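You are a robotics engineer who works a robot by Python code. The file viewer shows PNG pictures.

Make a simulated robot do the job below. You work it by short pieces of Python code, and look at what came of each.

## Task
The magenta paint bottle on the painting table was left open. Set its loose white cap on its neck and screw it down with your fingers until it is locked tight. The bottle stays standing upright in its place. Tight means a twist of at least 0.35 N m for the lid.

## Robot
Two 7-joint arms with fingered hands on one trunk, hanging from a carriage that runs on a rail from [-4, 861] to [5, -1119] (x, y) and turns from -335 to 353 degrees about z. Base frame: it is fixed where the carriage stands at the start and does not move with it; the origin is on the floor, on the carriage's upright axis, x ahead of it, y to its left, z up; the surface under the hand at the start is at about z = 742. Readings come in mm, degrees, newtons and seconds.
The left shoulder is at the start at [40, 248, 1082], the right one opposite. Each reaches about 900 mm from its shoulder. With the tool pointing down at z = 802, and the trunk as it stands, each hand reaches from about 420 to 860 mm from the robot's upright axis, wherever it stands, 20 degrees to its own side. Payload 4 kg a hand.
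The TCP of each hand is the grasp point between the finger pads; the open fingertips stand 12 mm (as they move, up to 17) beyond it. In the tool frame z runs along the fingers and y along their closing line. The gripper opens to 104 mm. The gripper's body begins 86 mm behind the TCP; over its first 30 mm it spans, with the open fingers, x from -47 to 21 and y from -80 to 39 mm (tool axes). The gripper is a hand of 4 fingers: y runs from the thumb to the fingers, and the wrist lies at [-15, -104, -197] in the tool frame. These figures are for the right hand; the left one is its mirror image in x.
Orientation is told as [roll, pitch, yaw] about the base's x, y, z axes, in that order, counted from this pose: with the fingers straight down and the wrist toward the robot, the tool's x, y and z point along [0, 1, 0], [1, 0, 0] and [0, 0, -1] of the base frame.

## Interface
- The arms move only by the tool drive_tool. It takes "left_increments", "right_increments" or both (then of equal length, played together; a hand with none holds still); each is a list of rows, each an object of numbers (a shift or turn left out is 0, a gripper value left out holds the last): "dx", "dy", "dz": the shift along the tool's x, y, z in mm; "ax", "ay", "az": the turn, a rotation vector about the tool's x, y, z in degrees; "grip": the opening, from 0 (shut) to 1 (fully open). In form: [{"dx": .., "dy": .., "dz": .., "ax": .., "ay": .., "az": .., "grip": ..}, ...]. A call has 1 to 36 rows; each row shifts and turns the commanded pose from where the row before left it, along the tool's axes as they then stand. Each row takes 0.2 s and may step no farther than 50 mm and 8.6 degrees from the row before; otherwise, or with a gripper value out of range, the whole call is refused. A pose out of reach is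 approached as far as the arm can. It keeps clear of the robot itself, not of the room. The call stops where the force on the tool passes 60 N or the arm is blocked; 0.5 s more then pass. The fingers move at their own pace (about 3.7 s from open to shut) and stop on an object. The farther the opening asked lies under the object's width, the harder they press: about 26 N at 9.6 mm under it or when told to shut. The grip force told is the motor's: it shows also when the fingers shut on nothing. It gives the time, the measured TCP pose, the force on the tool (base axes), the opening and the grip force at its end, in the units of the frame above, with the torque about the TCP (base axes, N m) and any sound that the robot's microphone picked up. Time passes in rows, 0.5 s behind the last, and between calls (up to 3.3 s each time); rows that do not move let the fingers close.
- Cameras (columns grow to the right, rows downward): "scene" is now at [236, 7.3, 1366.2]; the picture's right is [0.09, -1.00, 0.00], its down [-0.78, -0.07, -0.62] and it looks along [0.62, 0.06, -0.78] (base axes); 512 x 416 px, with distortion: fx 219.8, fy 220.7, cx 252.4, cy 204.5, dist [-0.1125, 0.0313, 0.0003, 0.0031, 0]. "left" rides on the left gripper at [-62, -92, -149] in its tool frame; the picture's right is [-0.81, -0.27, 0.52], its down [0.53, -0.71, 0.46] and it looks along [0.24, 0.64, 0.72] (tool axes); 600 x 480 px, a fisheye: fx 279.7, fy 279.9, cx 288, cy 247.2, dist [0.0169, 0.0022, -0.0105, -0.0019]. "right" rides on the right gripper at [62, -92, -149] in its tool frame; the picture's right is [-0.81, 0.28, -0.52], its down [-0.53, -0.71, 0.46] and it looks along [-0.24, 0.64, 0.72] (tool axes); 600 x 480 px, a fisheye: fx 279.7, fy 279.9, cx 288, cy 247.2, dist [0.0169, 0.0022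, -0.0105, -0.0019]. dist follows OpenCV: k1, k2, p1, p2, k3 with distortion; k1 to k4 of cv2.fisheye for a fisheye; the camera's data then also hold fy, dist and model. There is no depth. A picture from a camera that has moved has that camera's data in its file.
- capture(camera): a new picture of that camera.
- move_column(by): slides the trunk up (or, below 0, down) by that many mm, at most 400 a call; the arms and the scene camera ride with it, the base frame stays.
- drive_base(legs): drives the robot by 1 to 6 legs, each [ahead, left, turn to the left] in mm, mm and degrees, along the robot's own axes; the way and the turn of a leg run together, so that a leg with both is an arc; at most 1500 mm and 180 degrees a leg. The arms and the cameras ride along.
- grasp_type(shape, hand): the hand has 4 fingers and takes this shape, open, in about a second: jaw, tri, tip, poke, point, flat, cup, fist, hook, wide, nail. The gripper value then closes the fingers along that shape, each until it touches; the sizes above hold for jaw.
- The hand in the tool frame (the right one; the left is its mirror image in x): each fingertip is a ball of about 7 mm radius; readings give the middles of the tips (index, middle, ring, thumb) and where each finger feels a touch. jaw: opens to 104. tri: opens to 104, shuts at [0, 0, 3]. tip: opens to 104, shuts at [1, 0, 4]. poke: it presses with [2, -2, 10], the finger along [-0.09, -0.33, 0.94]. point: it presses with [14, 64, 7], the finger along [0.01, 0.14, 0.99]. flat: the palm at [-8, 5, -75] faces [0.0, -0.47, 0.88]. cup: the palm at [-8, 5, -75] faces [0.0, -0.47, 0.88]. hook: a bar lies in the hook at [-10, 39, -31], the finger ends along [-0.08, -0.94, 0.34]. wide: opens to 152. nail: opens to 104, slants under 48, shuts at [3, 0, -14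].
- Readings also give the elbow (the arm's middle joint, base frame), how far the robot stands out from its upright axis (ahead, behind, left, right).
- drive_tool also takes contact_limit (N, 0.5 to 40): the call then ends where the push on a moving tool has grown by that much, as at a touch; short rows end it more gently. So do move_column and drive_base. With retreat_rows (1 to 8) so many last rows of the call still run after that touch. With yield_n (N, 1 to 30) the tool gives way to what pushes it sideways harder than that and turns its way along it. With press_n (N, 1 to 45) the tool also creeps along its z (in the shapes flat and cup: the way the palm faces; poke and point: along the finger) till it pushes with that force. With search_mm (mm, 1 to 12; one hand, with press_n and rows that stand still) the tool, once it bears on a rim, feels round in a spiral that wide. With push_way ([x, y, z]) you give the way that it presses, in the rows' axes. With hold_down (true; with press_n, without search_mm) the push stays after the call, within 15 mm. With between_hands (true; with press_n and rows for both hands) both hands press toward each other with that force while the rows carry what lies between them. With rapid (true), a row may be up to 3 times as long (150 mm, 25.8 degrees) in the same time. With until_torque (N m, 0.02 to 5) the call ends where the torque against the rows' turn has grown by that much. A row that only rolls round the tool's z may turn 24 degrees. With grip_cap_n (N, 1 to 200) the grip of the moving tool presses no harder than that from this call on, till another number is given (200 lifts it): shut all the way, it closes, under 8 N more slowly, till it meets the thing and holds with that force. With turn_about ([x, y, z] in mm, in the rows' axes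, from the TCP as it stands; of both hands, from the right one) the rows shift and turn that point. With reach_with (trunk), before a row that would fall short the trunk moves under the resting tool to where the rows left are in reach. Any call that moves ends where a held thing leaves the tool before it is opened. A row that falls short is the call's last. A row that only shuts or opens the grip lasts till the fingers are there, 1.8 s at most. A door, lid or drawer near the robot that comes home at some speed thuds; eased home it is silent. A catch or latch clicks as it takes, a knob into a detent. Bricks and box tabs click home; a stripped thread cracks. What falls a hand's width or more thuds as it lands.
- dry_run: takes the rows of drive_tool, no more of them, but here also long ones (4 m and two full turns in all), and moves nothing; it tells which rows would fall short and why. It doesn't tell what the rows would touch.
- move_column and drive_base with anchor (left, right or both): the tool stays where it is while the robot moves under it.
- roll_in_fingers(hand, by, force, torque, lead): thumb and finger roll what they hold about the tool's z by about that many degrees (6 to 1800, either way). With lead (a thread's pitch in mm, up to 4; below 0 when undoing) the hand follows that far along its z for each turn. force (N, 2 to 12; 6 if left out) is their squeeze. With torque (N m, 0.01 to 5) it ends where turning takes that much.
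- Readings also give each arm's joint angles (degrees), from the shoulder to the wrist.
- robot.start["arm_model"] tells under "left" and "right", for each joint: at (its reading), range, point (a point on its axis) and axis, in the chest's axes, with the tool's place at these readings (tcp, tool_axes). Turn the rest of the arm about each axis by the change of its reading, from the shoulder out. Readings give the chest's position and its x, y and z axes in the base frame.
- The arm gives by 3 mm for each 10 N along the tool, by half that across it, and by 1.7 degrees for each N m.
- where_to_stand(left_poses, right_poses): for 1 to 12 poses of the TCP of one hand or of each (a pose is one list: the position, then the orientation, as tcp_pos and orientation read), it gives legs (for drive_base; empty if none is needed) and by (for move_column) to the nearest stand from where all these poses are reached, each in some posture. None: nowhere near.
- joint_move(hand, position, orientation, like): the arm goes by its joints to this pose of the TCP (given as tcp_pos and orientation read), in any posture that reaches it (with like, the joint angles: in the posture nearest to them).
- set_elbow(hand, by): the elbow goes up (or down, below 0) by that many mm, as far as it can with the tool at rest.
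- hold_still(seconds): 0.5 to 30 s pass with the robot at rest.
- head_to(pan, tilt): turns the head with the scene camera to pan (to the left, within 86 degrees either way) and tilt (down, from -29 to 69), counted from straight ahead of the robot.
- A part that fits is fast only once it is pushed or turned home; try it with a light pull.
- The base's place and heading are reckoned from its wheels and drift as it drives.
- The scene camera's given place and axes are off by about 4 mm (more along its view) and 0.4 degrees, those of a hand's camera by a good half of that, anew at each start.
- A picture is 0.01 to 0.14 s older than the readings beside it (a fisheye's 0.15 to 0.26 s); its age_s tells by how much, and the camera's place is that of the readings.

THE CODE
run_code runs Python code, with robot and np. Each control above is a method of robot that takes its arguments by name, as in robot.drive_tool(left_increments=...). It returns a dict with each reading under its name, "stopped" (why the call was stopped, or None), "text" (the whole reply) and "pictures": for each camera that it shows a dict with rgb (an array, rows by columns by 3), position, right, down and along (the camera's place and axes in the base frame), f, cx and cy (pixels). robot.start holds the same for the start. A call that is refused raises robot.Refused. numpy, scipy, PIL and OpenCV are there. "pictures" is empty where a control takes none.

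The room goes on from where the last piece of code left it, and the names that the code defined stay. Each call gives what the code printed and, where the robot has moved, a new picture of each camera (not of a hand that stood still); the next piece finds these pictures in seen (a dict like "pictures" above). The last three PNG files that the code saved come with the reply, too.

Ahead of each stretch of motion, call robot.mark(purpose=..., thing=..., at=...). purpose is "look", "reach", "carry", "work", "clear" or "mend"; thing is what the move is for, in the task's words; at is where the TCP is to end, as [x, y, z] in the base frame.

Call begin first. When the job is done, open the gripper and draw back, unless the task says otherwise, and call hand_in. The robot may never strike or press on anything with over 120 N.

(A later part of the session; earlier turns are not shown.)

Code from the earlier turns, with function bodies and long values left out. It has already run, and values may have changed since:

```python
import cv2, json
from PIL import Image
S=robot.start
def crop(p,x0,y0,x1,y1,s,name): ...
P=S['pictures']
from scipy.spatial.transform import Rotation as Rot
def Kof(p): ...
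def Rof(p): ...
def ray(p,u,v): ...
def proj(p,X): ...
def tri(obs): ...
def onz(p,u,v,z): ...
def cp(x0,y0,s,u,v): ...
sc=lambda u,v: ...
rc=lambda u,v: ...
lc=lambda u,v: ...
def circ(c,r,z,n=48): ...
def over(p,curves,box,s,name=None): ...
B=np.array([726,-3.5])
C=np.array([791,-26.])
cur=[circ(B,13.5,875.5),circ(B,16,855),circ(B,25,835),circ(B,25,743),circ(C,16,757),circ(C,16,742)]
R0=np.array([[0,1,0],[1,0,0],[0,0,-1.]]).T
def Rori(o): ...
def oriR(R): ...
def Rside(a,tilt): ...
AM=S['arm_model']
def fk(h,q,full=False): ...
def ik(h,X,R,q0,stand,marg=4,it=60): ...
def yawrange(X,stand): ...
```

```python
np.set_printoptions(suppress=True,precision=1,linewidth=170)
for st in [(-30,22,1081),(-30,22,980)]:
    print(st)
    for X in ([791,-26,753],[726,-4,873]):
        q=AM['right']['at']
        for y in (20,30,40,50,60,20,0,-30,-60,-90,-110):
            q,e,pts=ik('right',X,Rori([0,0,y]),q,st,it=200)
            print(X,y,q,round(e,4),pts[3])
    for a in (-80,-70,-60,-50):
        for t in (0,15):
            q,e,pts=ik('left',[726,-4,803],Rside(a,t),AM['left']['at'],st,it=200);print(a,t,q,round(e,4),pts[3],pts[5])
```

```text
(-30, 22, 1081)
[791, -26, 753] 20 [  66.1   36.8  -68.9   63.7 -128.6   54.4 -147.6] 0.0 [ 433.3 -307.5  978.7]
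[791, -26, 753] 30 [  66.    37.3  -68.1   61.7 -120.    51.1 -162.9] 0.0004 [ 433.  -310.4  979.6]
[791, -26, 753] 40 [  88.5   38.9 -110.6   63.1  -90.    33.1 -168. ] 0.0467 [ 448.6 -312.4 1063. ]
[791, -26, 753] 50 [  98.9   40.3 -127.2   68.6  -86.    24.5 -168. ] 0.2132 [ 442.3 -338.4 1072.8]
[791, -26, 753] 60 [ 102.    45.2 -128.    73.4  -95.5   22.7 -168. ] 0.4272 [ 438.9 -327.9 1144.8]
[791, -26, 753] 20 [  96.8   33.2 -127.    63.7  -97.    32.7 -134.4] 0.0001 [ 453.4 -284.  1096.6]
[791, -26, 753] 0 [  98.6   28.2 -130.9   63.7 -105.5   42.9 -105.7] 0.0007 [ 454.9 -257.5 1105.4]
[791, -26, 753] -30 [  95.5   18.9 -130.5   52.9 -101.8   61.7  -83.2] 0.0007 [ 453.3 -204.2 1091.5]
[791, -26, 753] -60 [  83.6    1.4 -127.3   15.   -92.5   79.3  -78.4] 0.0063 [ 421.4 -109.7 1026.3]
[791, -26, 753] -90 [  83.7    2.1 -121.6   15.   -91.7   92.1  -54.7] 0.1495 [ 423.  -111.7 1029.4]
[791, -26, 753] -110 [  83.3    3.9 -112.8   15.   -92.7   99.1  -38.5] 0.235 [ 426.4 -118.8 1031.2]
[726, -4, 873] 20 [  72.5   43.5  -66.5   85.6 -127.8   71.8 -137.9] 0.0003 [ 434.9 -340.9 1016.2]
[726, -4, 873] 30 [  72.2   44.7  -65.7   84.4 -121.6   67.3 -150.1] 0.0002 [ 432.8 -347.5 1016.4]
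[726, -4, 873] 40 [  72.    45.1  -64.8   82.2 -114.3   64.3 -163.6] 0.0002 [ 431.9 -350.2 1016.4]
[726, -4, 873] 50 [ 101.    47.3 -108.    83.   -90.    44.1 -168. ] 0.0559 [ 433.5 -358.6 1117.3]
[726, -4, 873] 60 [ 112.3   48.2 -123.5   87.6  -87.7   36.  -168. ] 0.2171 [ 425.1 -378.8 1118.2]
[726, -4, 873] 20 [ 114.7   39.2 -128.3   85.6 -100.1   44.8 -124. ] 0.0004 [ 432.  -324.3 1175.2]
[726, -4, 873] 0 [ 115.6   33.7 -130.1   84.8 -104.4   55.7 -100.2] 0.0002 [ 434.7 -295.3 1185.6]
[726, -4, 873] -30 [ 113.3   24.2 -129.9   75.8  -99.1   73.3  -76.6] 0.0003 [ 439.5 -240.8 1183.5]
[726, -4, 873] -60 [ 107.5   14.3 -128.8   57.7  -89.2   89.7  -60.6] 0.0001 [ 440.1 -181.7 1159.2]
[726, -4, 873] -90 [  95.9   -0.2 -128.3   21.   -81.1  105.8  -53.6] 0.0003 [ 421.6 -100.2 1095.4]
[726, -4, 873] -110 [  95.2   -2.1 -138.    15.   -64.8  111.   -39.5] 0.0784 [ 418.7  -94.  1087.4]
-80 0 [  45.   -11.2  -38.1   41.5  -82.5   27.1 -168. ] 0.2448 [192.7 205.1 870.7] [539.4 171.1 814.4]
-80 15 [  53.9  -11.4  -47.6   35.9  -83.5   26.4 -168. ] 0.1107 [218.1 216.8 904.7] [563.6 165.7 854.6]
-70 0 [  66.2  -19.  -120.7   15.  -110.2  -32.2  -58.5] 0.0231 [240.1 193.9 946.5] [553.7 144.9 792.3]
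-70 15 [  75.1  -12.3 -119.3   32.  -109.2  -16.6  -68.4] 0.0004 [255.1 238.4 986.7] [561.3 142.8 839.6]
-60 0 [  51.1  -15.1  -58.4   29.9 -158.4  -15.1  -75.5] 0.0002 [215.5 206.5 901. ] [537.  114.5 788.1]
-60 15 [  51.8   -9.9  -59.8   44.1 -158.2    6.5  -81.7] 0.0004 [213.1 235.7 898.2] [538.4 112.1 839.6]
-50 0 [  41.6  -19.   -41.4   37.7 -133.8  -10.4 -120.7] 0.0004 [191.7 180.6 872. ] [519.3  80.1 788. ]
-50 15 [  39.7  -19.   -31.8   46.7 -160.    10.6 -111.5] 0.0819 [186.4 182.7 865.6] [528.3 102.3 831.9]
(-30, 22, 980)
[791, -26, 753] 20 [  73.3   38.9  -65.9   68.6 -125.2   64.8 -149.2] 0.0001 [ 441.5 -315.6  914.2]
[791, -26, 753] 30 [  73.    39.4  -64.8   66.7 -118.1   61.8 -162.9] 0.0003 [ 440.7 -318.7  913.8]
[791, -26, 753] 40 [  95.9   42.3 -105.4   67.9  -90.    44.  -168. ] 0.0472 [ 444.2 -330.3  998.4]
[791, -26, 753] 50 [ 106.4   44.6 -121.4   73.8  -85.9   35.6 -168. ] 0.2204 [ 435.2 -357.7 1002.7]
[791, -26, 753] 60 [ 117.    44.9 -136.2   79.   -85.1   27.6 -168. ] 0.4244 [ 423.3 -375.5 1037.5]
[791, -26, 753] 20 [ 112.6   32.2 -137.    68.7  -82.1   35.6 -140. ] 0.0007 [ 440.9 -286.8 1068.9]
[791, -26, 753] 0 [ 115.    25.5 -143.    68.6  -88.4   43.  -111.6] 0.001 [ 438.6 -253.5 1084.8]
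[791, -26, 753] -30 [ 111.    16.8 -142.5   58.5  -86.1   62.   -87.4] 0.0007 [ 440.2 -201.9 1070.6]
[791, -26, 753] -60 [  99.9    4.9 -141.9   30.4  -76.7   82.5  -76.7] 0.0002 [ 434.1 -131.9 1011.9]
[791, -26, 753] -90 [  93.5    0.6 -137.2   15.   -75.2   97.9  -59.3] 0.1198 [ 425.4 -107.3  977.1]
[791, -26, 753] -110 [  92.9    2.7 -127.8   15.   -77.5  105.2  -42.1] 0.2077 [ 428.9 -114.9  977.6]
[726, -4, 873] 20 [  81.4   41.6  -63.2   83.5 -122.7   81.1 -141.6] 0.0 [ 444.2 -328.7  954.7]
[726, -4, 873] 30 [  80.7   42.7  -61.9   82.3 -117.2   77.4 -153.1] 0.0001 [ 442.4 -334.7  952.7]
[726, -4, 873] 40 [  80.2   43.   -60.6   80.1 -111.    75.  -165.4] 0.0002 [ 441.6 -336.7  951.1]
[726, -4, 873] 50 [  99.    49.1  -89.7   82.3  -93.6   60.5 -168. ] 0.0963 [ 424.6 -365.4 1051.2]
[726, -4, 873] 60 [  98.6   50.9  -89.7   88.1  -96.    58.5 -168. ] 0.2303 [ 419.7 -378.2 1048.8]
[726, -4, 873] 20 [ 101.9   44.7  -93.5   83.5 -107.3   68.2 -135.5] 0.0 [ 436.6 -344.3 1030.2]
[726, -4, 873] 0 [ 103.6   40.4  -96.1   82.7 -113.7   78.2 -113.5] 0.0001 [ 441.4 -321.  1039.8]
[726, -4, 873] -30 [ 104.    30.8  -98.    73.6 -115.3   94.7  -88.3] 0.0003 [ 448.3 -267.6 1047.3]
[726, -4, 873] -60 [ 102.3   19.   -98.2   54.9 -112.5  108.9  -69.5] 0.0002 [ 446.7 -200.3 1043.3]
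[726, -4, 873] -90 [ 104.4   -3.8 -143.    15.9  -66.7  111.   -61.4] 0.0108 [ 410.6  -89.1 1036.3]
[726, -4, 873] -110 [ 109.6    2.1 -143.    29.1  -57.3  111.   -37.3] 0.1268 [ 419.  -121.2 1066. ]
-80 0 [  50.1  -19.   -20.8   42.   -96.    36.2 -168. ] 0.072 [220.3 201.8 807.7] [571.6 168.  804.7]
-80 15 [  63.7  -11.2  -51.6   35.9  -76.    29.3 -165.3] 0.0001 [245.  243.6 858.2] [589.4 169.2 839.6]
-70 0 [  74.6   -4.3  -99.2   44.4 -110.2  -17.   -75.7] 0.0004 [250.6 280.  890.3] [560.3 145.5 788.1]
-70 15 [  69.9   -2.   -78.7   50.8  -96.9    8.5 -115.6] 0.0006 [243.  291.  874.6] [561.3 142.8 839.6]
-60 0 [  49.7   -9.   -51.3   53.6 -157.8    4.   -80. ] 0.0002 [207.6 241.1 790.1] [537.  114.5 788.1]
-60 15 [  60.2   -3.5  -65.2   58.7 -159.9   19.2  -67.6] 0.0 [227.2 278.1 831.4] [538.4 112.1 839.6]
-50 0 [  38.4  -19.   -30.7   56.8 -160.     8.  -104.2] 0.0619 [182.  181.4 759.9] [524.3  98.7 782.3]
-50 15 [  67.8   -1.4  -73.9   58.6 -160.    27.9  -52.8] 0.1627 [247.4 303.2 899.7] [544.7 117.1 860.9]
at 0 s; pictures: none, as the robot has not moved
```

```python
for a,t in ((-65,12),(-70,15),(-60,12)):
    RL=Rside(a,t);pre=np.array([726,-4,805])-90*RL[:,2]
    print(a,t,robot.where_to_stand(left_poses=[[726,-4,805,*oriR(RL)],[*pre,*oriR(RL)]],right_poses=[[795,-26,750,0,0,33],[795,-26,910,0,0,33],[726,-4,870,0,0,33],[726,-4,870,0,0,-45]])['text'])
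for st in [(0,15,1081),(0,18,1081),(-50,18,1081),(-50,18,1030),(0,18,1030),(-80,20,1030)]:
    print(st)
    for X,y in (([791,-26,753],33),([726,-4,873],33),([726,-4,873],-45)):
        q,e,pts=ik('right',X,Rori([0,0,y]),AM['right']['at'],st,it=200);print('  R',y,q,round(e,4),pts[3])
    q,e,pts=ik('left',[726,-4,805],Rside(-65,12),AM['left']['at'],st,it=200);print('  L',q,round(e,4),pts[3],pts[5])
crop(P['scene'],0,60,180,210,6,'a.png')
```

```text
-65 12 legs: [[0.0, 0.0, 15.0]]
by: -100.0
-70 15 legs: [[-0.3, 69.8, 0.0], [0.0, 0.0, 15.0]]
by: -100.0
-60 12 legs: [[0.0, 0.0, 15.0]]
by: -100.0
(0, 15, 1081)
  R 33 [  85.8   29.4 -106.8   54.3  -90.    35.6 -168. ] 0.0259 [ 423.1 -282.1 1050.6]
  R 33 [  73.4   36.9  -65.7   77.6 -118.3   65.5 -160.1] 0.0 [ 406.9 -326.3 1014.1]
  R -45 [  79.7   17.8  -72.9   62.1 -142.5  103.   -85. ] 0.0005 [ 425.  -217.1 1032.9]
  L [  50.4   -2.1  -60.    50.5 -158.7    4.6  -77.2] 0.0001 [234.3 280.2 886.8] [548.5 129.5 831.4]
(0, 18, 1081)
  R 33 [  86.1   34.5 -106.7   57.3  -90.    35.7 -168. ] 0.0053 [ 433.1 -288.1 1052.8]
  R 33 [  72.2   42.   -64.8   81.5 -118.3   65.8 -158.3] 0.0 [ 414.4 -333.2 1013.9]
  R -45 [  78.7   23.2  -72.1   67.  -142.1  104.8  -83.5] 0.0005 [ 436.6 -225.3 1029.4]
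  L [  54.    -6.1  -65.7   44.5 -157.     1.4  -74.3] 0.0003 [233.5 271.3 903.3] [548.5 129.5 831.4]
(-50, 18, 1081)
  R 33 [  75.7   27.9  -84.7   51.3 -106.3   44.6 -168. ] 0.0008 [ 431.5 -302.1 1009.6]
  R 33 [  74.    34.9  -66.5   76.8 -120.9   66.3 -155.6] 0.0 [ 426.3 -343.5 1015. ]
  R -45 [  80.4   14.2  -73.1   57.1 -142.8  103.7  -83.3] 0.0001 [ 433.8 -224.  1036.2]
  L [  57.     1.3  -72.3   48.4 -142.2   -0.8  -80.5] 0.0002 [232.2 263.5 911.9] [548.5 129.5 831.4]
(-50, 18, 1030)
  R 33 [  75.9   29.3  -75.8   55.2 -111.4   52.4 -168. ] 0.0008 [ 432.  -310.6  964.9]
  R 33 [  78.2   34.3  -64.7   76.4 -118.7   71.1 -156.6] 0.0006 [ 430.8 -339.4  984.6]
  R -45 [  84.9   13.9  -72.2   56.7 -141.1  107.   -85.7] 0.0008 [ 435.9 -221.6 1010.5]
  L [  57.8    4.   -67.6   56.9 -143.4    7.1  -80.8] 0.0005 [231.3 279.9 866.6] [548.5 129.5 831.4]
(0, 18, 1030)
  R 33 [  86.8   37.   -98.1   60.4  -94.6   43.5 -168. ] 0.001 [ 430.8 -301.  1010. ]
  R 33 [  76.4   41.4  -63.1   81.1 -116.1   70.9 -159.2] 0.0006 [ 419.5 -329.   982. ]
  R -45 [  83.2   22.8  -71.2   66.5 -140.3  108.2  -86. ] 0.0002 [ 439.6 -222.3 1002.9]
  L [  55.9   -3.   -64.3   53.6 -156.4    9.1  -73.4] 0.0004 [236.1 291.1 860.1] [548.5 129.5 831.4]
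(-80, 20, 1030)
  R 33 [  72.    27.5  -67.1   54.9 -119.    55.8 -167. ] 0.0002 [ 437.5 -317.9  948.3]
  R 33 [  78.5   33.3  -65.2   75.6 -120.    71.5 -154.2] 0.0005 [ 441.8 -348.2  985.6]
  R -45 [  85.4   11.8  -72.3   53.1 -141.4  107.   -84.9] 0.0001 [ 439.2 -224.2 1013.2]
  L [  63.     5.2  -76.3   54.5 -127.     2.6  -88.3] 0.0003 [228.7 267.2 888.8] [548.5 129.4 831.4]
at 0 s; pictures: scene, a.png
```

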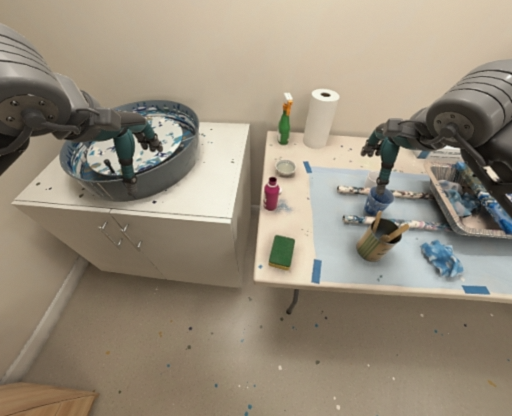

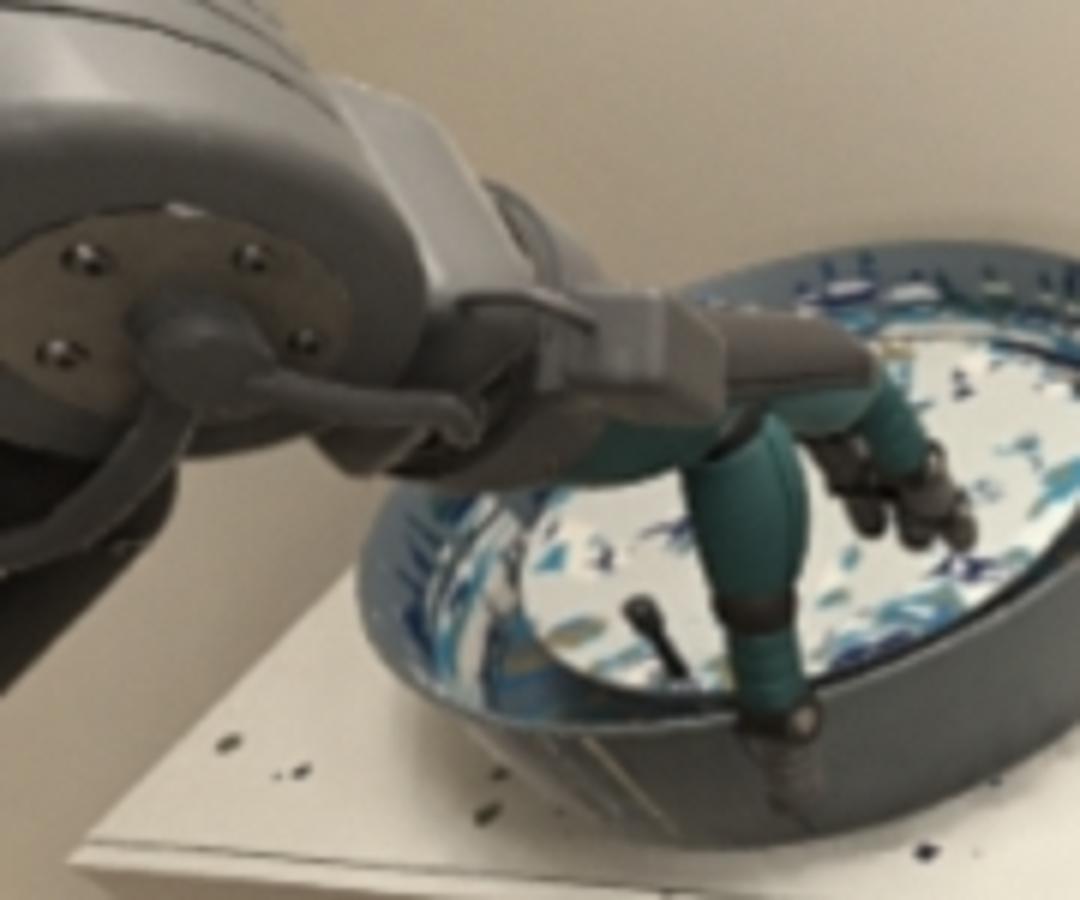

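```python
robot.mark(purpose='reach',thing='white cap',at=[791,-26,752])
r=robot.drive_base(legs=[[0,0,18]]);print(r['stopped'],r['robot x, y, heading'])
r=robot.move_column(by=-60);print(r['text'])
```

```text
None [-1.1, 1.7, 18.0]
clock: 2.8
left_tcp_pos: [418.3, 394.4, 1034.2]
left_orientation: [0.1, 0.0, 18.0]
left_force: [-0.4, 0.1, 0.6]
left_moment: [0.04, 0.01, -0.01]
left_width: 103.3
left_grip_force: 0.1
left_shape: jaw
left_fingertips: [[-5.9, 58.0, 3.1], [11.5, 59.1, 3.3], [28.1, 60.1, 0.6], [-0.8, -59.1, 1.3]]
left_joint angles: [97.2, 58.0, -64.3, 112.0, -104.3, 95.4, -130.1]
left_elbow: [61.3, 556.8, 1056.4]
right_tcp_pos: [636.3, -14.3, 993.8]
right_orientation: [0.0, 0.1, 18.1]
right_force: [-0.4, -0.3, 0.6]
right_moment: [0.01, -0.01, 0.0]
right_width: 103.6
right_grip_force: 0.1
right_shape: jaw
right_fingertips: [[6.1, 57.6, 2.7], [-9.9, 59.3, 3.8], [-27.3, 59.2, -0.2], [-0.7, -59.3, 2.0]]
right_joint angles: [86.6, 44.9, -59.4, 99.0, -117.1, 93.7, -134.4]
right_elbow: [415.6, -344.7, 1022.0]
trunk travel left (down, up): [-304.0, 459.0]
robot x, y, heading: [-1.1, 1.8, 18.0]
stands out: [676.0, 94.0, 587.0, 540.0]
chest position: [0.2, 0.0, 1023.3]
chest axes: [[0.9506, 0.3104, 0.0001], [-0.3104, 0.9506, 0.0], [-0.0001, 0.0, 1.0]]
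head pan, tilt: [5.4, 51.5]
at 3 s; pictures: scene, right, left
```

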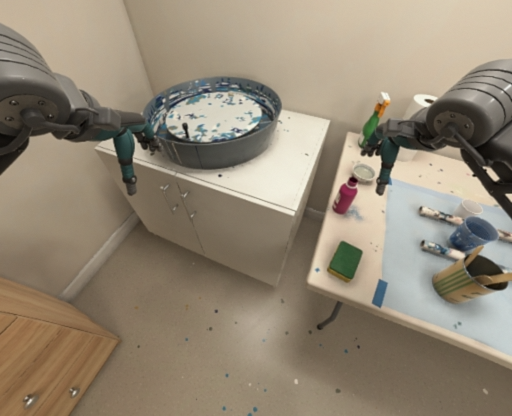

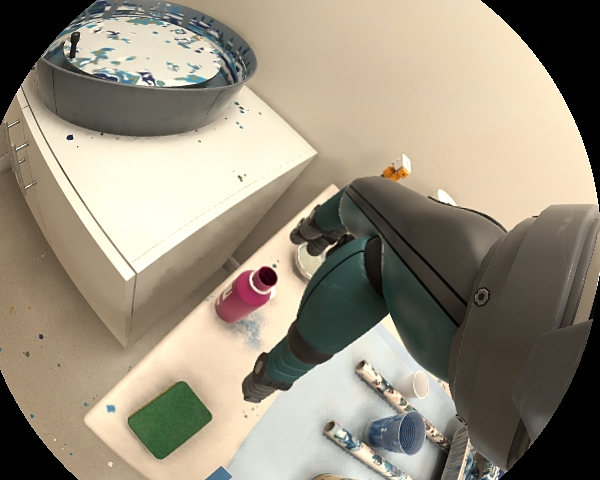

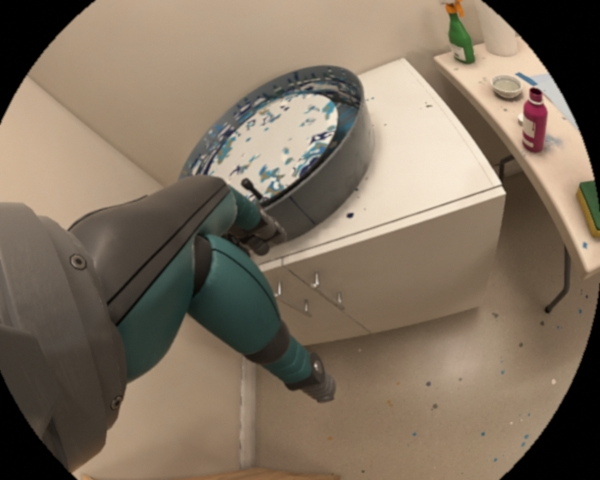

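```python
from scipy.spatial.transform import Slerp
from scipy.interpolate import CubicSpline
P1=dict(seen)
print('neck',tri([rc(318,243),lc(411,260),(P1['right'],267.5,276),(P1['left'],536,91.5)]))
def pose(r,h): return np.array(r[h+'_tcp_pos'],float),Rori(r[h+'_orientation'])
def rows_of(p0,R0_,ps,Rs,grips=None):
    out=[];p,R=np.array(p0,float),R0_
    for i,(q,Q) in enumerate(zip(ps,Rs)):
        d=R.T@(q-p);a=Rot.from_matrix(R.T@Q).as_rotvec(degrees=True)
        row=dict(zip(('dx','dy','dz','ax','ay','az'),map(float,np.r_[d,a])))
        if grips is not None and grips[i] is not None: row['grip']=float(grips[i])
        out.append(row);p,R=np.array(q,float),Q
    return out
def bez(ctrl,s):
    c=np.array(ctrl,float)
    while len(c)>1:c=c[:-1]*(1-s)+c[1:]*s
    return c[0]
def path(p0,Ra,ctrl,Rb,n,grip=None,rot_end=1.0):
    t=np.arange(1,n+1)/n;s=0.5*t+0.5*(3*t**2-2*t**3)
    sl=Slerp([0,1],Rot.from_matrix([Ra,Rb]))
    ps=[bez([p0]+list(ctrl),k) for k in s];Rs=[sl(min(1,k/rot_end)).as_matrix() for k in s]
    return rows_of(p0,Ra,ps,Rs,[grip]*n),ps
B=np.array([726,-3.]);RL=Rside(-65,12)
pl,Rl=pose(r,'left');pr,Rr=pose(r,'right')
preL=np.r_[B,805]-75*RL[:,2]
rowsL,psL=path(pl,Rl,[[540,290,960],preL-90*RL[:,2]+[0,0,25],preL],RL,20,rot_end=0.85)
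preR=np.array([792,-27,835.])
rowsR,psR=path(pr,Rr,[[740,-45,995],[795,-35,960],preR],Rori([0,0,32]),20,grip=0.54,rot_end=0.7)
print(np.array(psL),np.array(psR))
print(robot.dry_run(left_increments=rowsL+[{'dz':80}],right_increments=rowsR+[{'dz':85}])['text'])
```

```text
neck (array([726.1,  -3. , 874.3]), [np.float64(0.7), np.float64(1.6), np.float64(0.2), np.float64(1.0)])
[[ 428.7  385.3 1027.8]
 [ 441.6  373.9 1019.7]
 [ 456.6  360.1 1010.1]
 [ 473.3  344.2  999.1]
 [ 491.3  326.5  986.9]
 [ 510.4  307.   973.7]
 [ 530.   286.2  959.8]
 [ 549.8  264.5  945.3]
 [ 569.4  242.2  930.6]
 [ 588.3  219.7  916. ]
 [ 606.3  197.5  901.7]
 [ 622.9  176.1  888. ]
 [ 638.   155.7  875.3]
 [ 651.4  136.7  863.5]
 [ 663.   119.5  853. ]
 [ 672.7  104.1  843.9]
 [ 680.6   90.8  836.1]
 [ 686.9   79.6  829.6]
 [ 691.6   70.5  824.5]
 [ 695.    63.5  820.6]] [[645.1 -16.8 993.8]
 [655.6 -19.7 993.6]
 [667.4 -22.7 992.9]
 [680.2 -25.6 991.6]
 [693.4 -28.3 989.6]
 [706.7 -30.7 986.6]
 [719.7 -32.6 982.4]
 [732.1 -33.9 976.9]
 [743.7 -34.8 970.1]
 [754.2 -35.2 961.7]
 [763.4 -35.1 951.9]
 [771.3 -34.6 940.7]
 [777.8 -33.8 928.2]
 [782.9 -32.9 914.7]
 [786.7 -31.8 900.5]
 [789.4 -30.6 886. ]
 [791.  -29.5 871.6]
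 [791.9 -28.5 857.9]
 [792.1 -27.7 845.5]
 [792.  -27.  835. ]]
every row is in reach
left fingertips at the last pose, as now bent (base frame): [[783.0, 13.0, 809.0], [783.0, 16.0, 792.0], [781.0, 23.0, 777.0], [676.0, -34.0, 803.0]]
right fingertips at the last pose, as now bent (base frame): [[838.0, 8.0, 746.0], [848.0, -6.0, 745.0], [857.0, -20.0, 749.0], [742.0, -59.0, 747.0]]
at 3 s; pictures: scene
```

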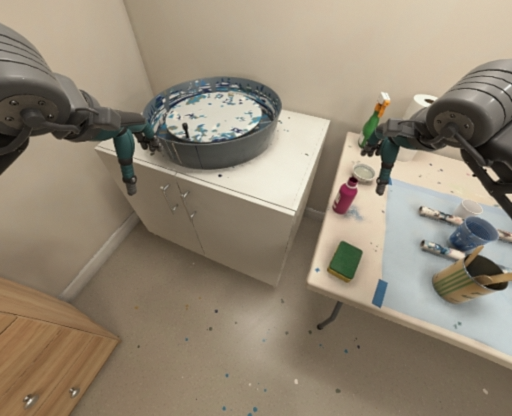

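```python
robot.mark(purpose='reach',thing='white cap',at=[791,-26,756])
r=robot.grasp_type(shape='tip',hand='right');print(r['right_fingertips'],r['right_width'])
for w in rowsL:w['grip']=0.78
r=robot.drive_tool(left_increments=rowsL,right_increments=rowsR);print(r['text'])
```

```text
[[1.6, 58.2, 2.9], [-9.0, -2.9, -45.5], [-25.2, -8.2, -50.9], [-0.7, -59.3, 2.0]] 103.1
clock: 8.2
left_tcp_pos: [695.2, 64.5, 819.6]
left_orientation: [-78.0, -0.1, 25.1]
left_force: [-0.3, -0.1, -0.1]
left_moment: [-0.02, -0.02, 0.0]
left_width: 83.0
left_grip_force: 0.0
left_shape: jaw
left_fingertips: [[-5.6, 48.1, 4.5], [10.5, 48.0, 4.0], [26.8, 49.2, -0.1], [-0.1, -48.6, 3.5]]
left_joint angles: [51.8, 9.7, -59.6, 70.9, -145.6, 15.2, -84.4]
left_elbow: [206.6, 359.0, 832.6]
right_tcp_pos: [792.3, -27.8, 833.7]
right_orientation: [-0.1, -0.1, 32.2]
right_force: [-0.7, 0.0, 0.3]
right_moment: [0.01, -0.03, 0.06]
right_width: 53.5
right_grip_force: 0.0
right_shape: tip
right_fingertips: [[-0.6, 34.8, 4.4], [-9.4, -4.1, -47.0], [-24.7, -7.5, -57.0], [0.2, -35.6, 3.2]]
right_joint angles: [76.5, 35.9, -63.0, 62.7, -114.2, 64.7, -171.1]
right_elbow: [425.6, -297.7, 969.5]
left joints allow a turn about the tool's z of: [70.0, -100.0]
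right joints allow a turn about the tool's z of: [90.0, 0.0]
trunk travel left (down, up): [-304.0, 459.0]
robot x, y, heading: [-1.1, 1.7, 18.0]
stands out: [797.0, 94.0, 358.0, 494.0]
chest position: [0.1, 0.0, 1023.3]
chest axes: [[0.9506, 0.3104, 0.0], [-0.3104, 0.9506, 0.0001], [0.0, -0.0001, 1.0]]
head pan, tilt: [5.4, 51.5]
at 8 s; pictures: scene, right, left
```

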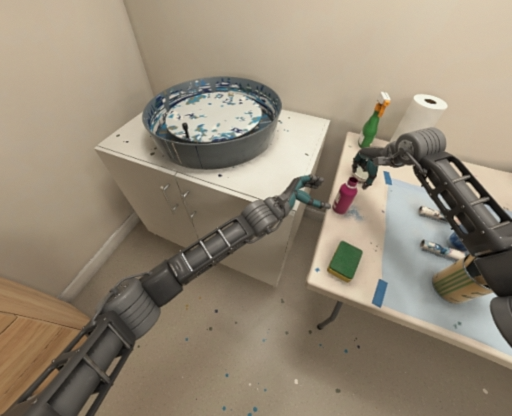

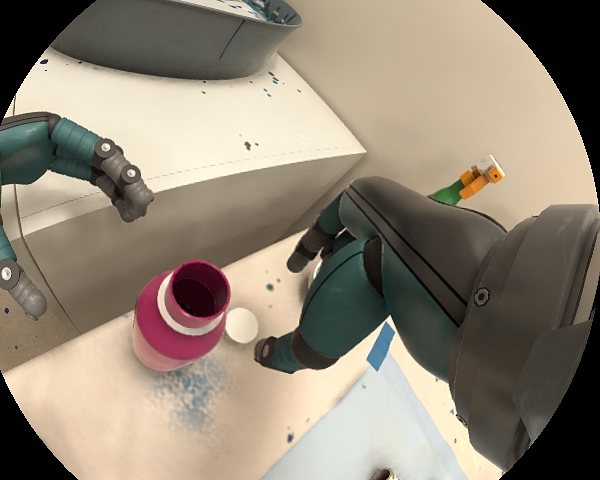

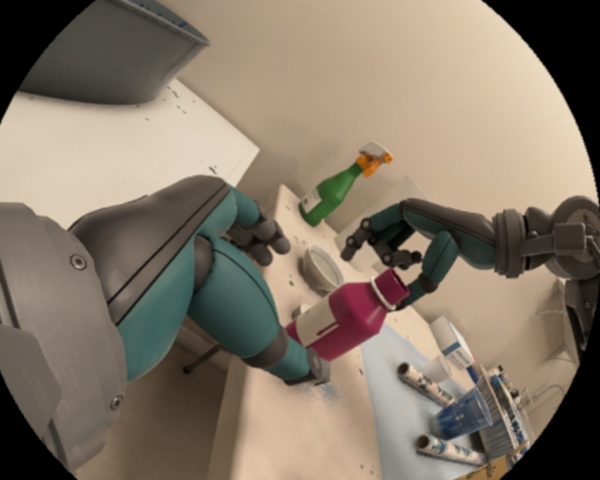

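```python
def avg(cam,n=4):
    ps=[robot.capture(camera=cam)['pictures'][cam] for _ in range(n)]
    p=dict(ps[-1]);p['rgb']=np.mean([q['rgb'].astype(float) for q in ps],0).round().astype(np.uint8);return p
P2={k:avg(k) for k in('right','left')}
r2=r
cur=[circ(B,13.5,874.5),circ(B,16,855),circ(B,25,835),circ(B,25,743),circ(C,16,757),circ(C,16,742)]
def tipsW(r,h):
    p,R=pose(r,h);return p+np.array(r[h+'_fingertips'])@R.T
cur+=[t[None] for t in tipsW(r,'right')]+[t[None] for t in tipsW(r,'left')]
over(P2['right'],cur,(120,235,320,385),6,'a.png');over(P2['left'],cur,(270,220,450,390),6,'b.png')
crop(P2['right'],160,250,270,360,10,'c.png')
```

```text
at 8 s; pictures: a.png, b.png, c.png
```

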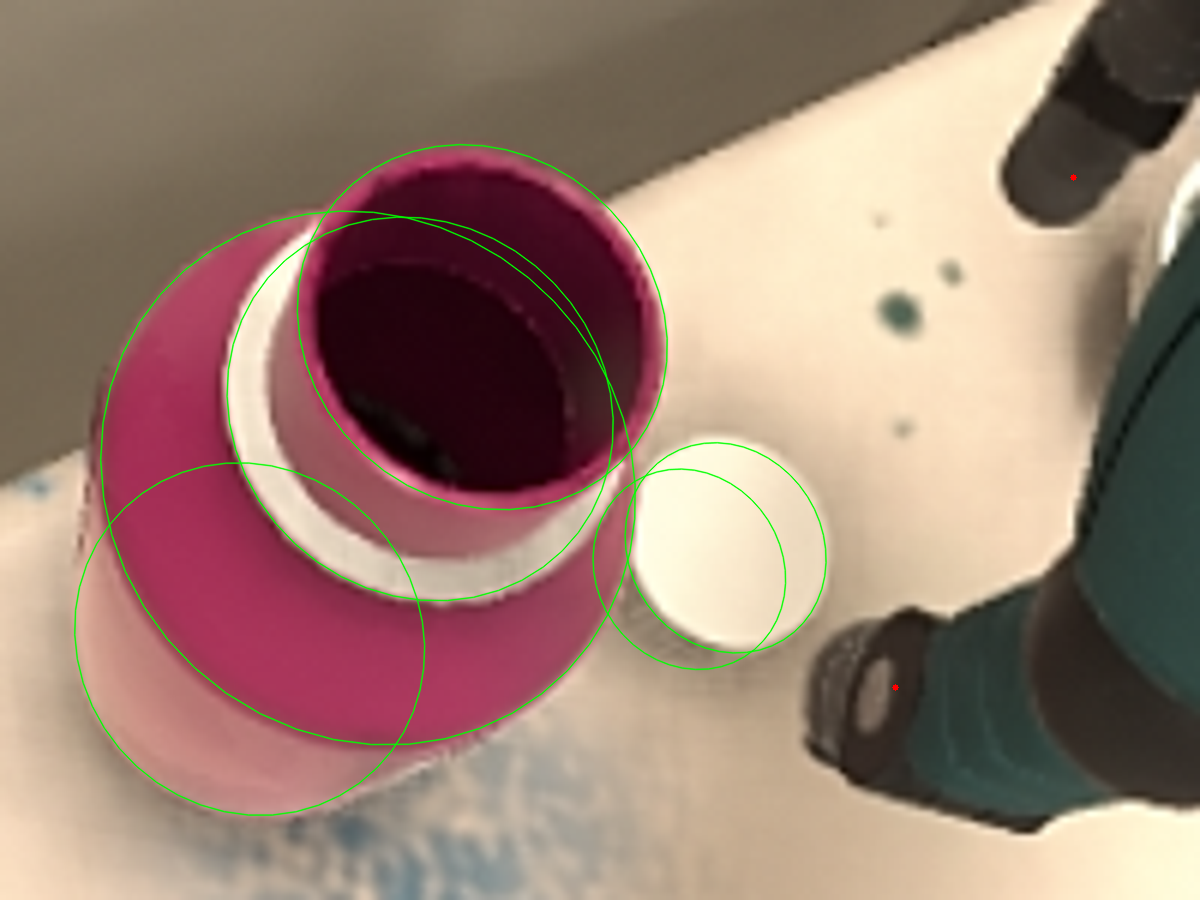

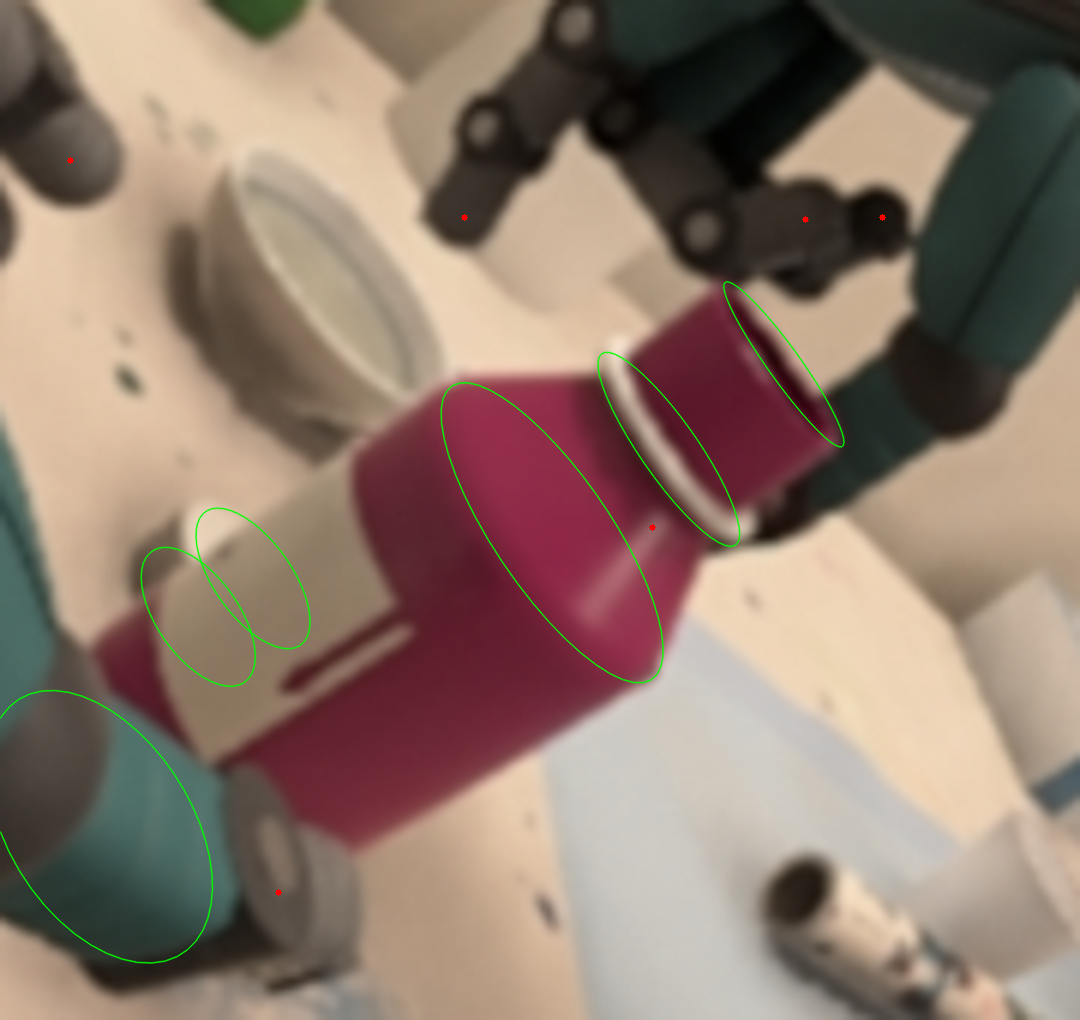

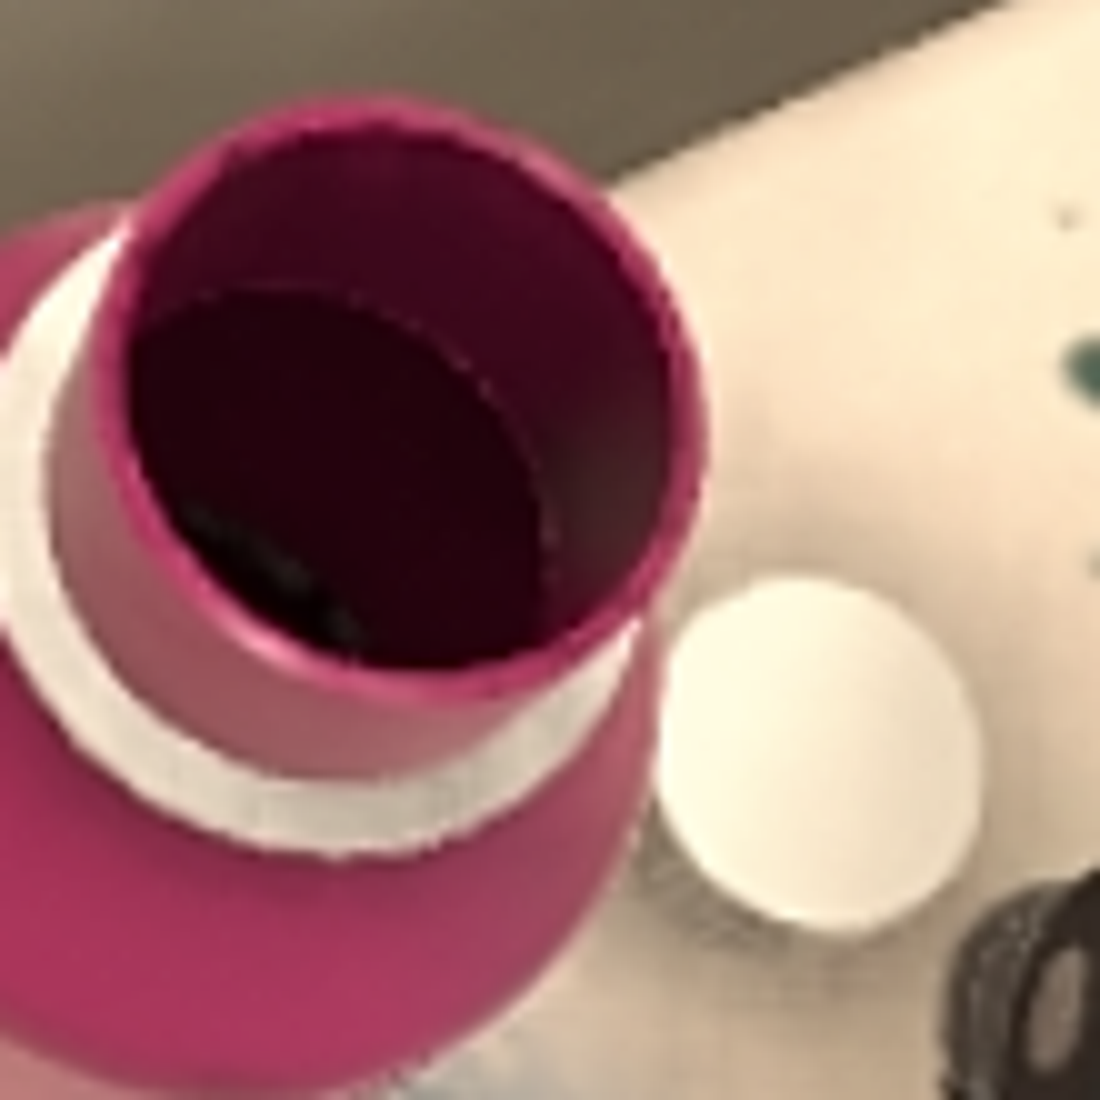

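```python
C=np.array([792,-25.5]);B=np.array([726.2,-3.0])
robot.mark(purpose='reach',thing='white cap and magenta paint bottle',at=[792,-25.5,755])
pl,Rl=pose(r,'left');pr,Rr=pose(r,'right')
gL=np.r_[B,805]-1.5*RL[:,2]
rowsL,_=path(pl,Rl,[gL],RL,9)
rowsR,_=path(pr,Rr,[[*C,800],[*C,759]],Rori([0,0,31]),9,grip=0.48)
r=robot.drive_tool(left_increments=rowsL,right_increments=rowsR);print(r['text'])
P3={k:avg(k) for k in('right','left')};r3=r
cur=[circ(B,13.2,874.5),circ(B,16,856),circ(B,25,835),circ(B,25,743),circ(C,16.3,756.5),circ(C,16.3,742)]
cur+=[t[None] for t in tipsW(r,'right')]+[t[None] for t in tipsW(r,'left')]
over(P3['right'],cur,(200,215,360,375),7,'a.png');over(P3['left'],cur,(220,200,440,400),5,'b.png')
```

```text
clock: 10.4
left_tcp_pos: [726.0, -2.0, 806.2]
left_orientation: [-78.0, -0.1, 25.1]
left_force: [-0.4, -0.9, 0.2]
left_moment: [-0.01, 0.0, -0.02]
left_width: 83.0
left_grip_force: 0.0
left_shape: jaw
left_fingertips: [[-5.6, 48.1, 4.5], [10.5, 48.0, 4.0], [26.8, 49.2, -0.1], [-0.1, -48.6, 3.5]]
left_joint angles: [55.1, -3.0, -61.9, 55.0, -152.9, 10.7, -78.9]
left_elbow: [233.6, 291.6, 852.7]
right_tcp_pos: [793.0, -23.5, 759.3]
right_orientation: [0.0, 0.0, 30.7]
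right_force: [0.0, 0.0, -0.1]
right_moment: [0.04, -0.03, -0.05]
right_width: 49.2
right_grip_force: 0.0
right_shape: tip
right_fingertips: [[0.1, 32.5, 3.8], [-9.4, -4.1, -47.0], [-25.0, -7.1, -55.0], [-0.3, -33.2, 3.2]]
right_joint angles: [70.8, 35.2, -65.1, 61.5, -117.0, 57.5, -168.6]
right_elbow: [422.5, -296.5, 944.2]
left joints allow a turn about the tool's z of: [40.0, -80.0]
right joints allow a turn about the tool's z of: [90.0, 0.0]
trunk travel left (down, up): [-304.0, 459.0]
robot x, y, heading: [-1.1, 1.7, 18.0]
stands out: [797.0, 94.0, 313.0, 489.0]
chest position: [-0.1, -0.2, 1023.7]
chest axes: [[0.9506, 0.3104, -0.0002], [-0.3104, 0.9506, 0.0], [0.0002, 0.0001, 1.0]]
head pan, tilt: [5.4, 51.5]
at 10 s; pictures: scene, right, left, a.png, b.png
```

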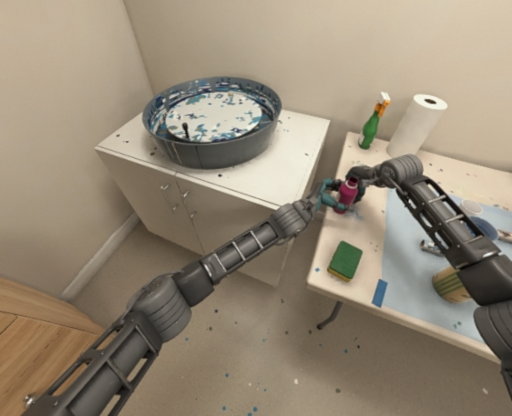

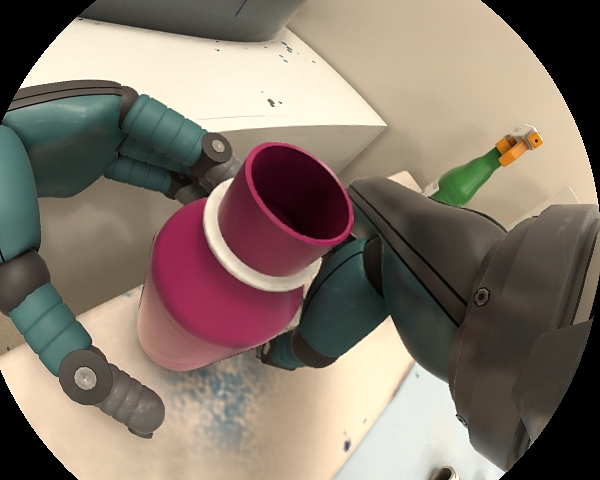

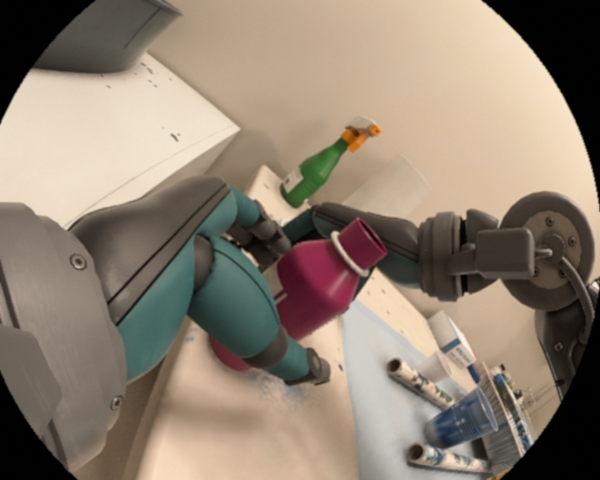

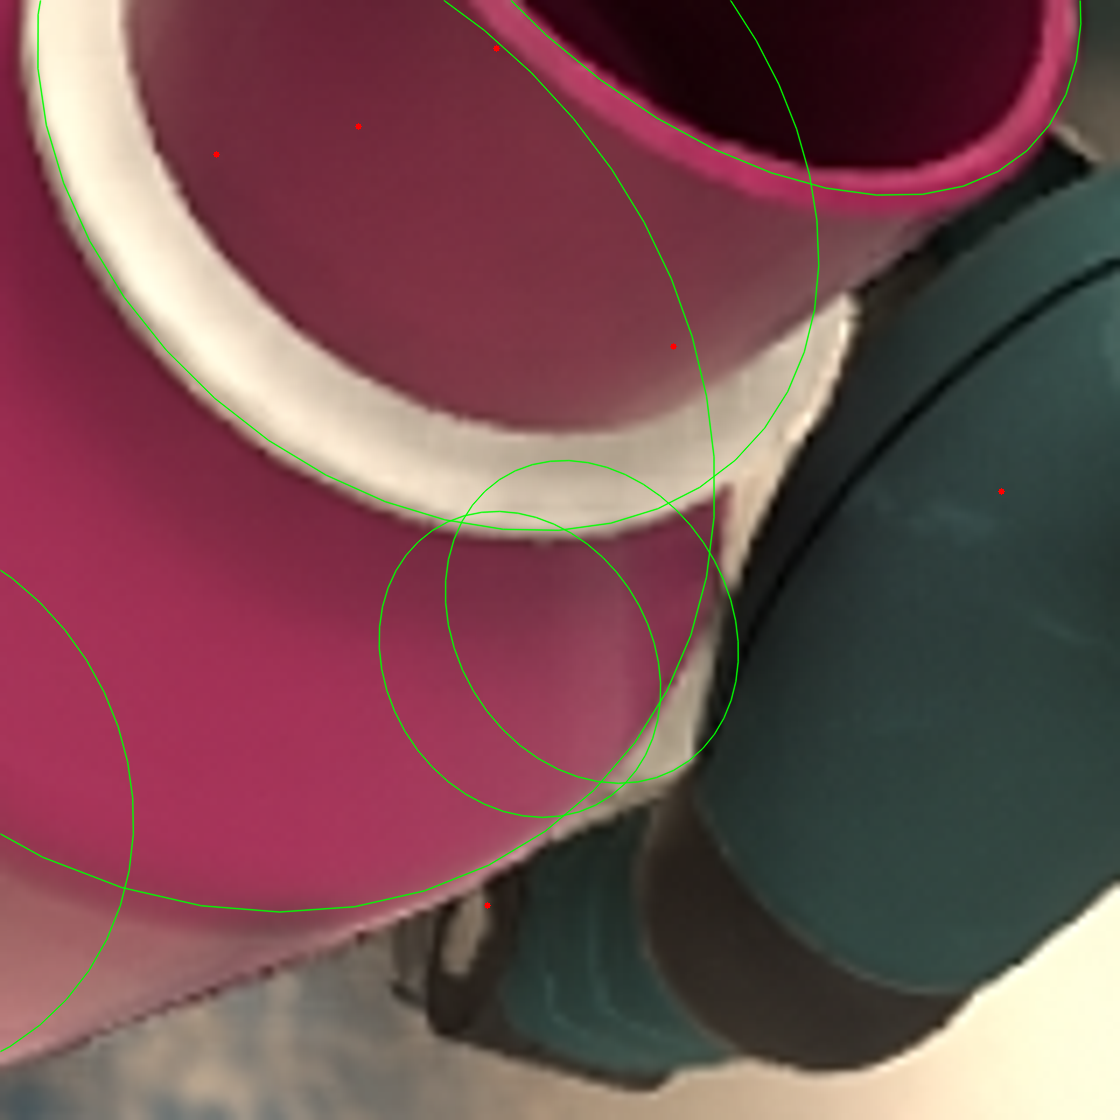

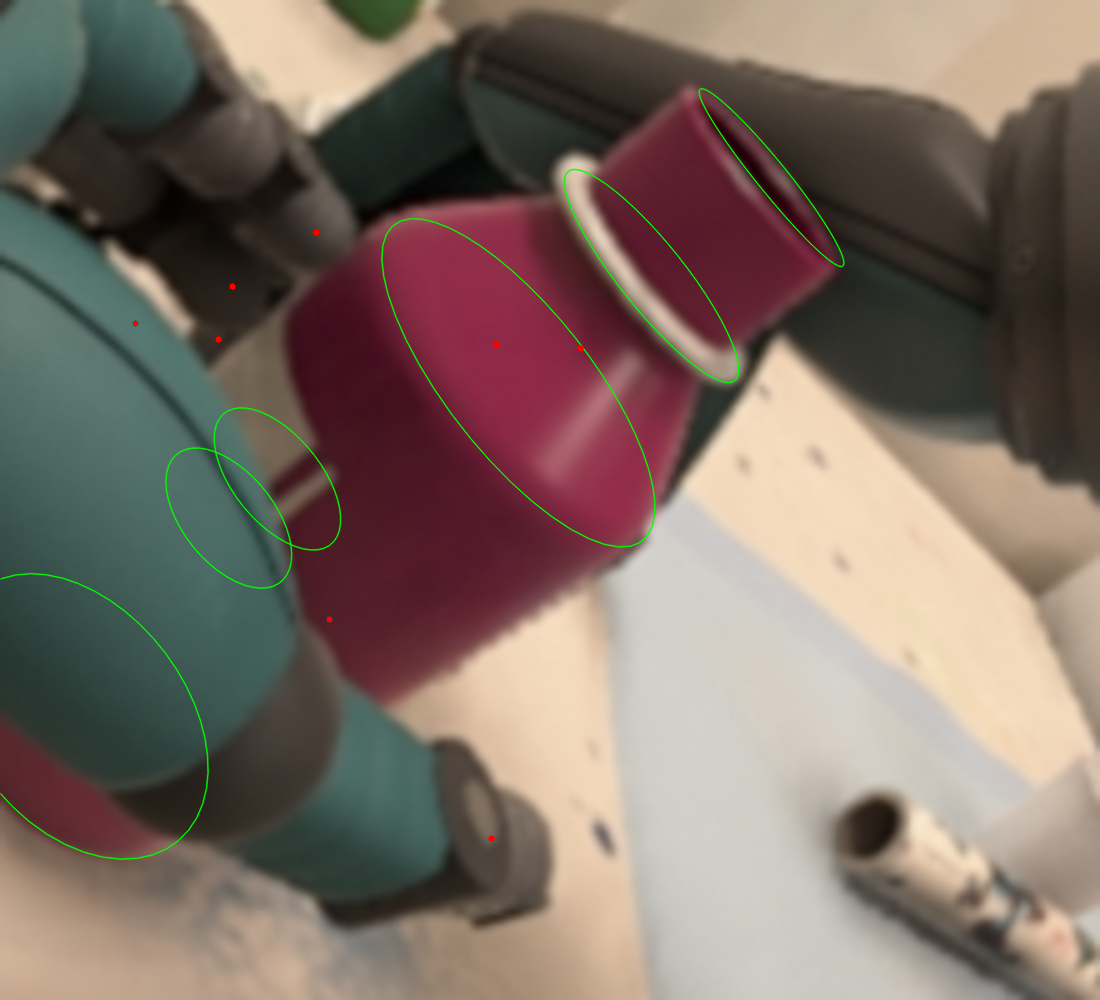

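```python
print(onz(P2['right'],241.5,325,756.5),onz(*rc(560,467),756.5),tri([(P2['right'],241.5,325),rc(560,467)]))
robot.mark(purpose='reach',thing='white cap',at=[791.8,-25.7,754.3])
pr,Rr=pose(r,'right')
rowsR,_=path(pr,Rr,[[791.8,-25.7,754.3]],Rori([0,0,30.7]),3)
r=robot.drive_tool(right_increments=rowsR,contact_limit=4);print(r['stopped'],r['right_tcp_pos'],r['right_force'])
if r['stopped'] is None and abs(r['right_force'][2])<3:
    r=robot.drive_tool(right_increments=[{'grip':0},{}],grip_cap_n=14);print(r['text'])
```

```text
[792.1 -26.  756.5] [791.4 -26.  756.5] (array([792.2, -25.9, 755.8]), [np.float64(0.3), np.float64(0.3)])
None [789.6, -26.1, 752.8] [0.2, 0.6, 0.1]
clock: 13.2
left_tcp_pos: [726.1, -1.7, 806.1]
left_orientation: [-78.0, -0.1, 25.1]
left_force: [0.2, -0.2, 0.7]
left_mean force: [0.11, 0.08, -0.17]
left_moment: [-0.01, -0.03, -0.02]
left_width: 83.0
left_grip_force: 0.1
left_shape: jaw
left_fingertips: [[-5.6, 48.1, 4.5], [10.5, 48.0, 4.0], [26.8, 49.2, -0.1], [-0.1, -48.6, 3.5]]
left_joint angles: [55.1, -3.0, -61.8, 55.1, -152.9, 10.8, -79.0]
left_elbow: [236.4, 289.0, 851.0]
right_tcp_pos: [789.8, -26.0, 753.0]
right_orientation: [0.0, 0.0, 30.7]
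right_force: [0.2, 0.0, 0.3]
right_mean force: [0.08, -0.16, 0.01]
right_moment: [0.05, -0.04, 0.02]
right_width: 25.8
right_grip_force: 14.1
right_shape: tip
right_fingertips: [[-0.2, 18.8, 3.9], [-9.5, -3.4, -52.6], [-24.9, -7.0, -61.7], [-0.7, -21.5, 2.7]]
right_touch: [[0.8, 14.8, 4.4], -, -, [-0.3, -16.6, 2.1]]
right_joint angles: [70.2, 35.6, -65.2, 62.0, -117.1, 57.0, -168.5]
right_elbow: [421.0, -299.0, 940.4]
right joints allow a turn about the tool's z of: [90.0, 0.0]
trunk travel left (down, up): [-304.0, 459.0]
robot x, y, heading: [-1.1, 1.7, 18.0]
stands out: [789.0, 94.0, 313.0, 491.0]
chest position: [0.1, -0.1, 1023.6]
chest axes: [[0.9506, 0.3104, 0.0], [-0.3104, 0.9506, 0.0], [0.0, 0.0, 1.0]]
head pan, tilt: [5.4, 51.5]
at 13 s; pictures: scene, right
```

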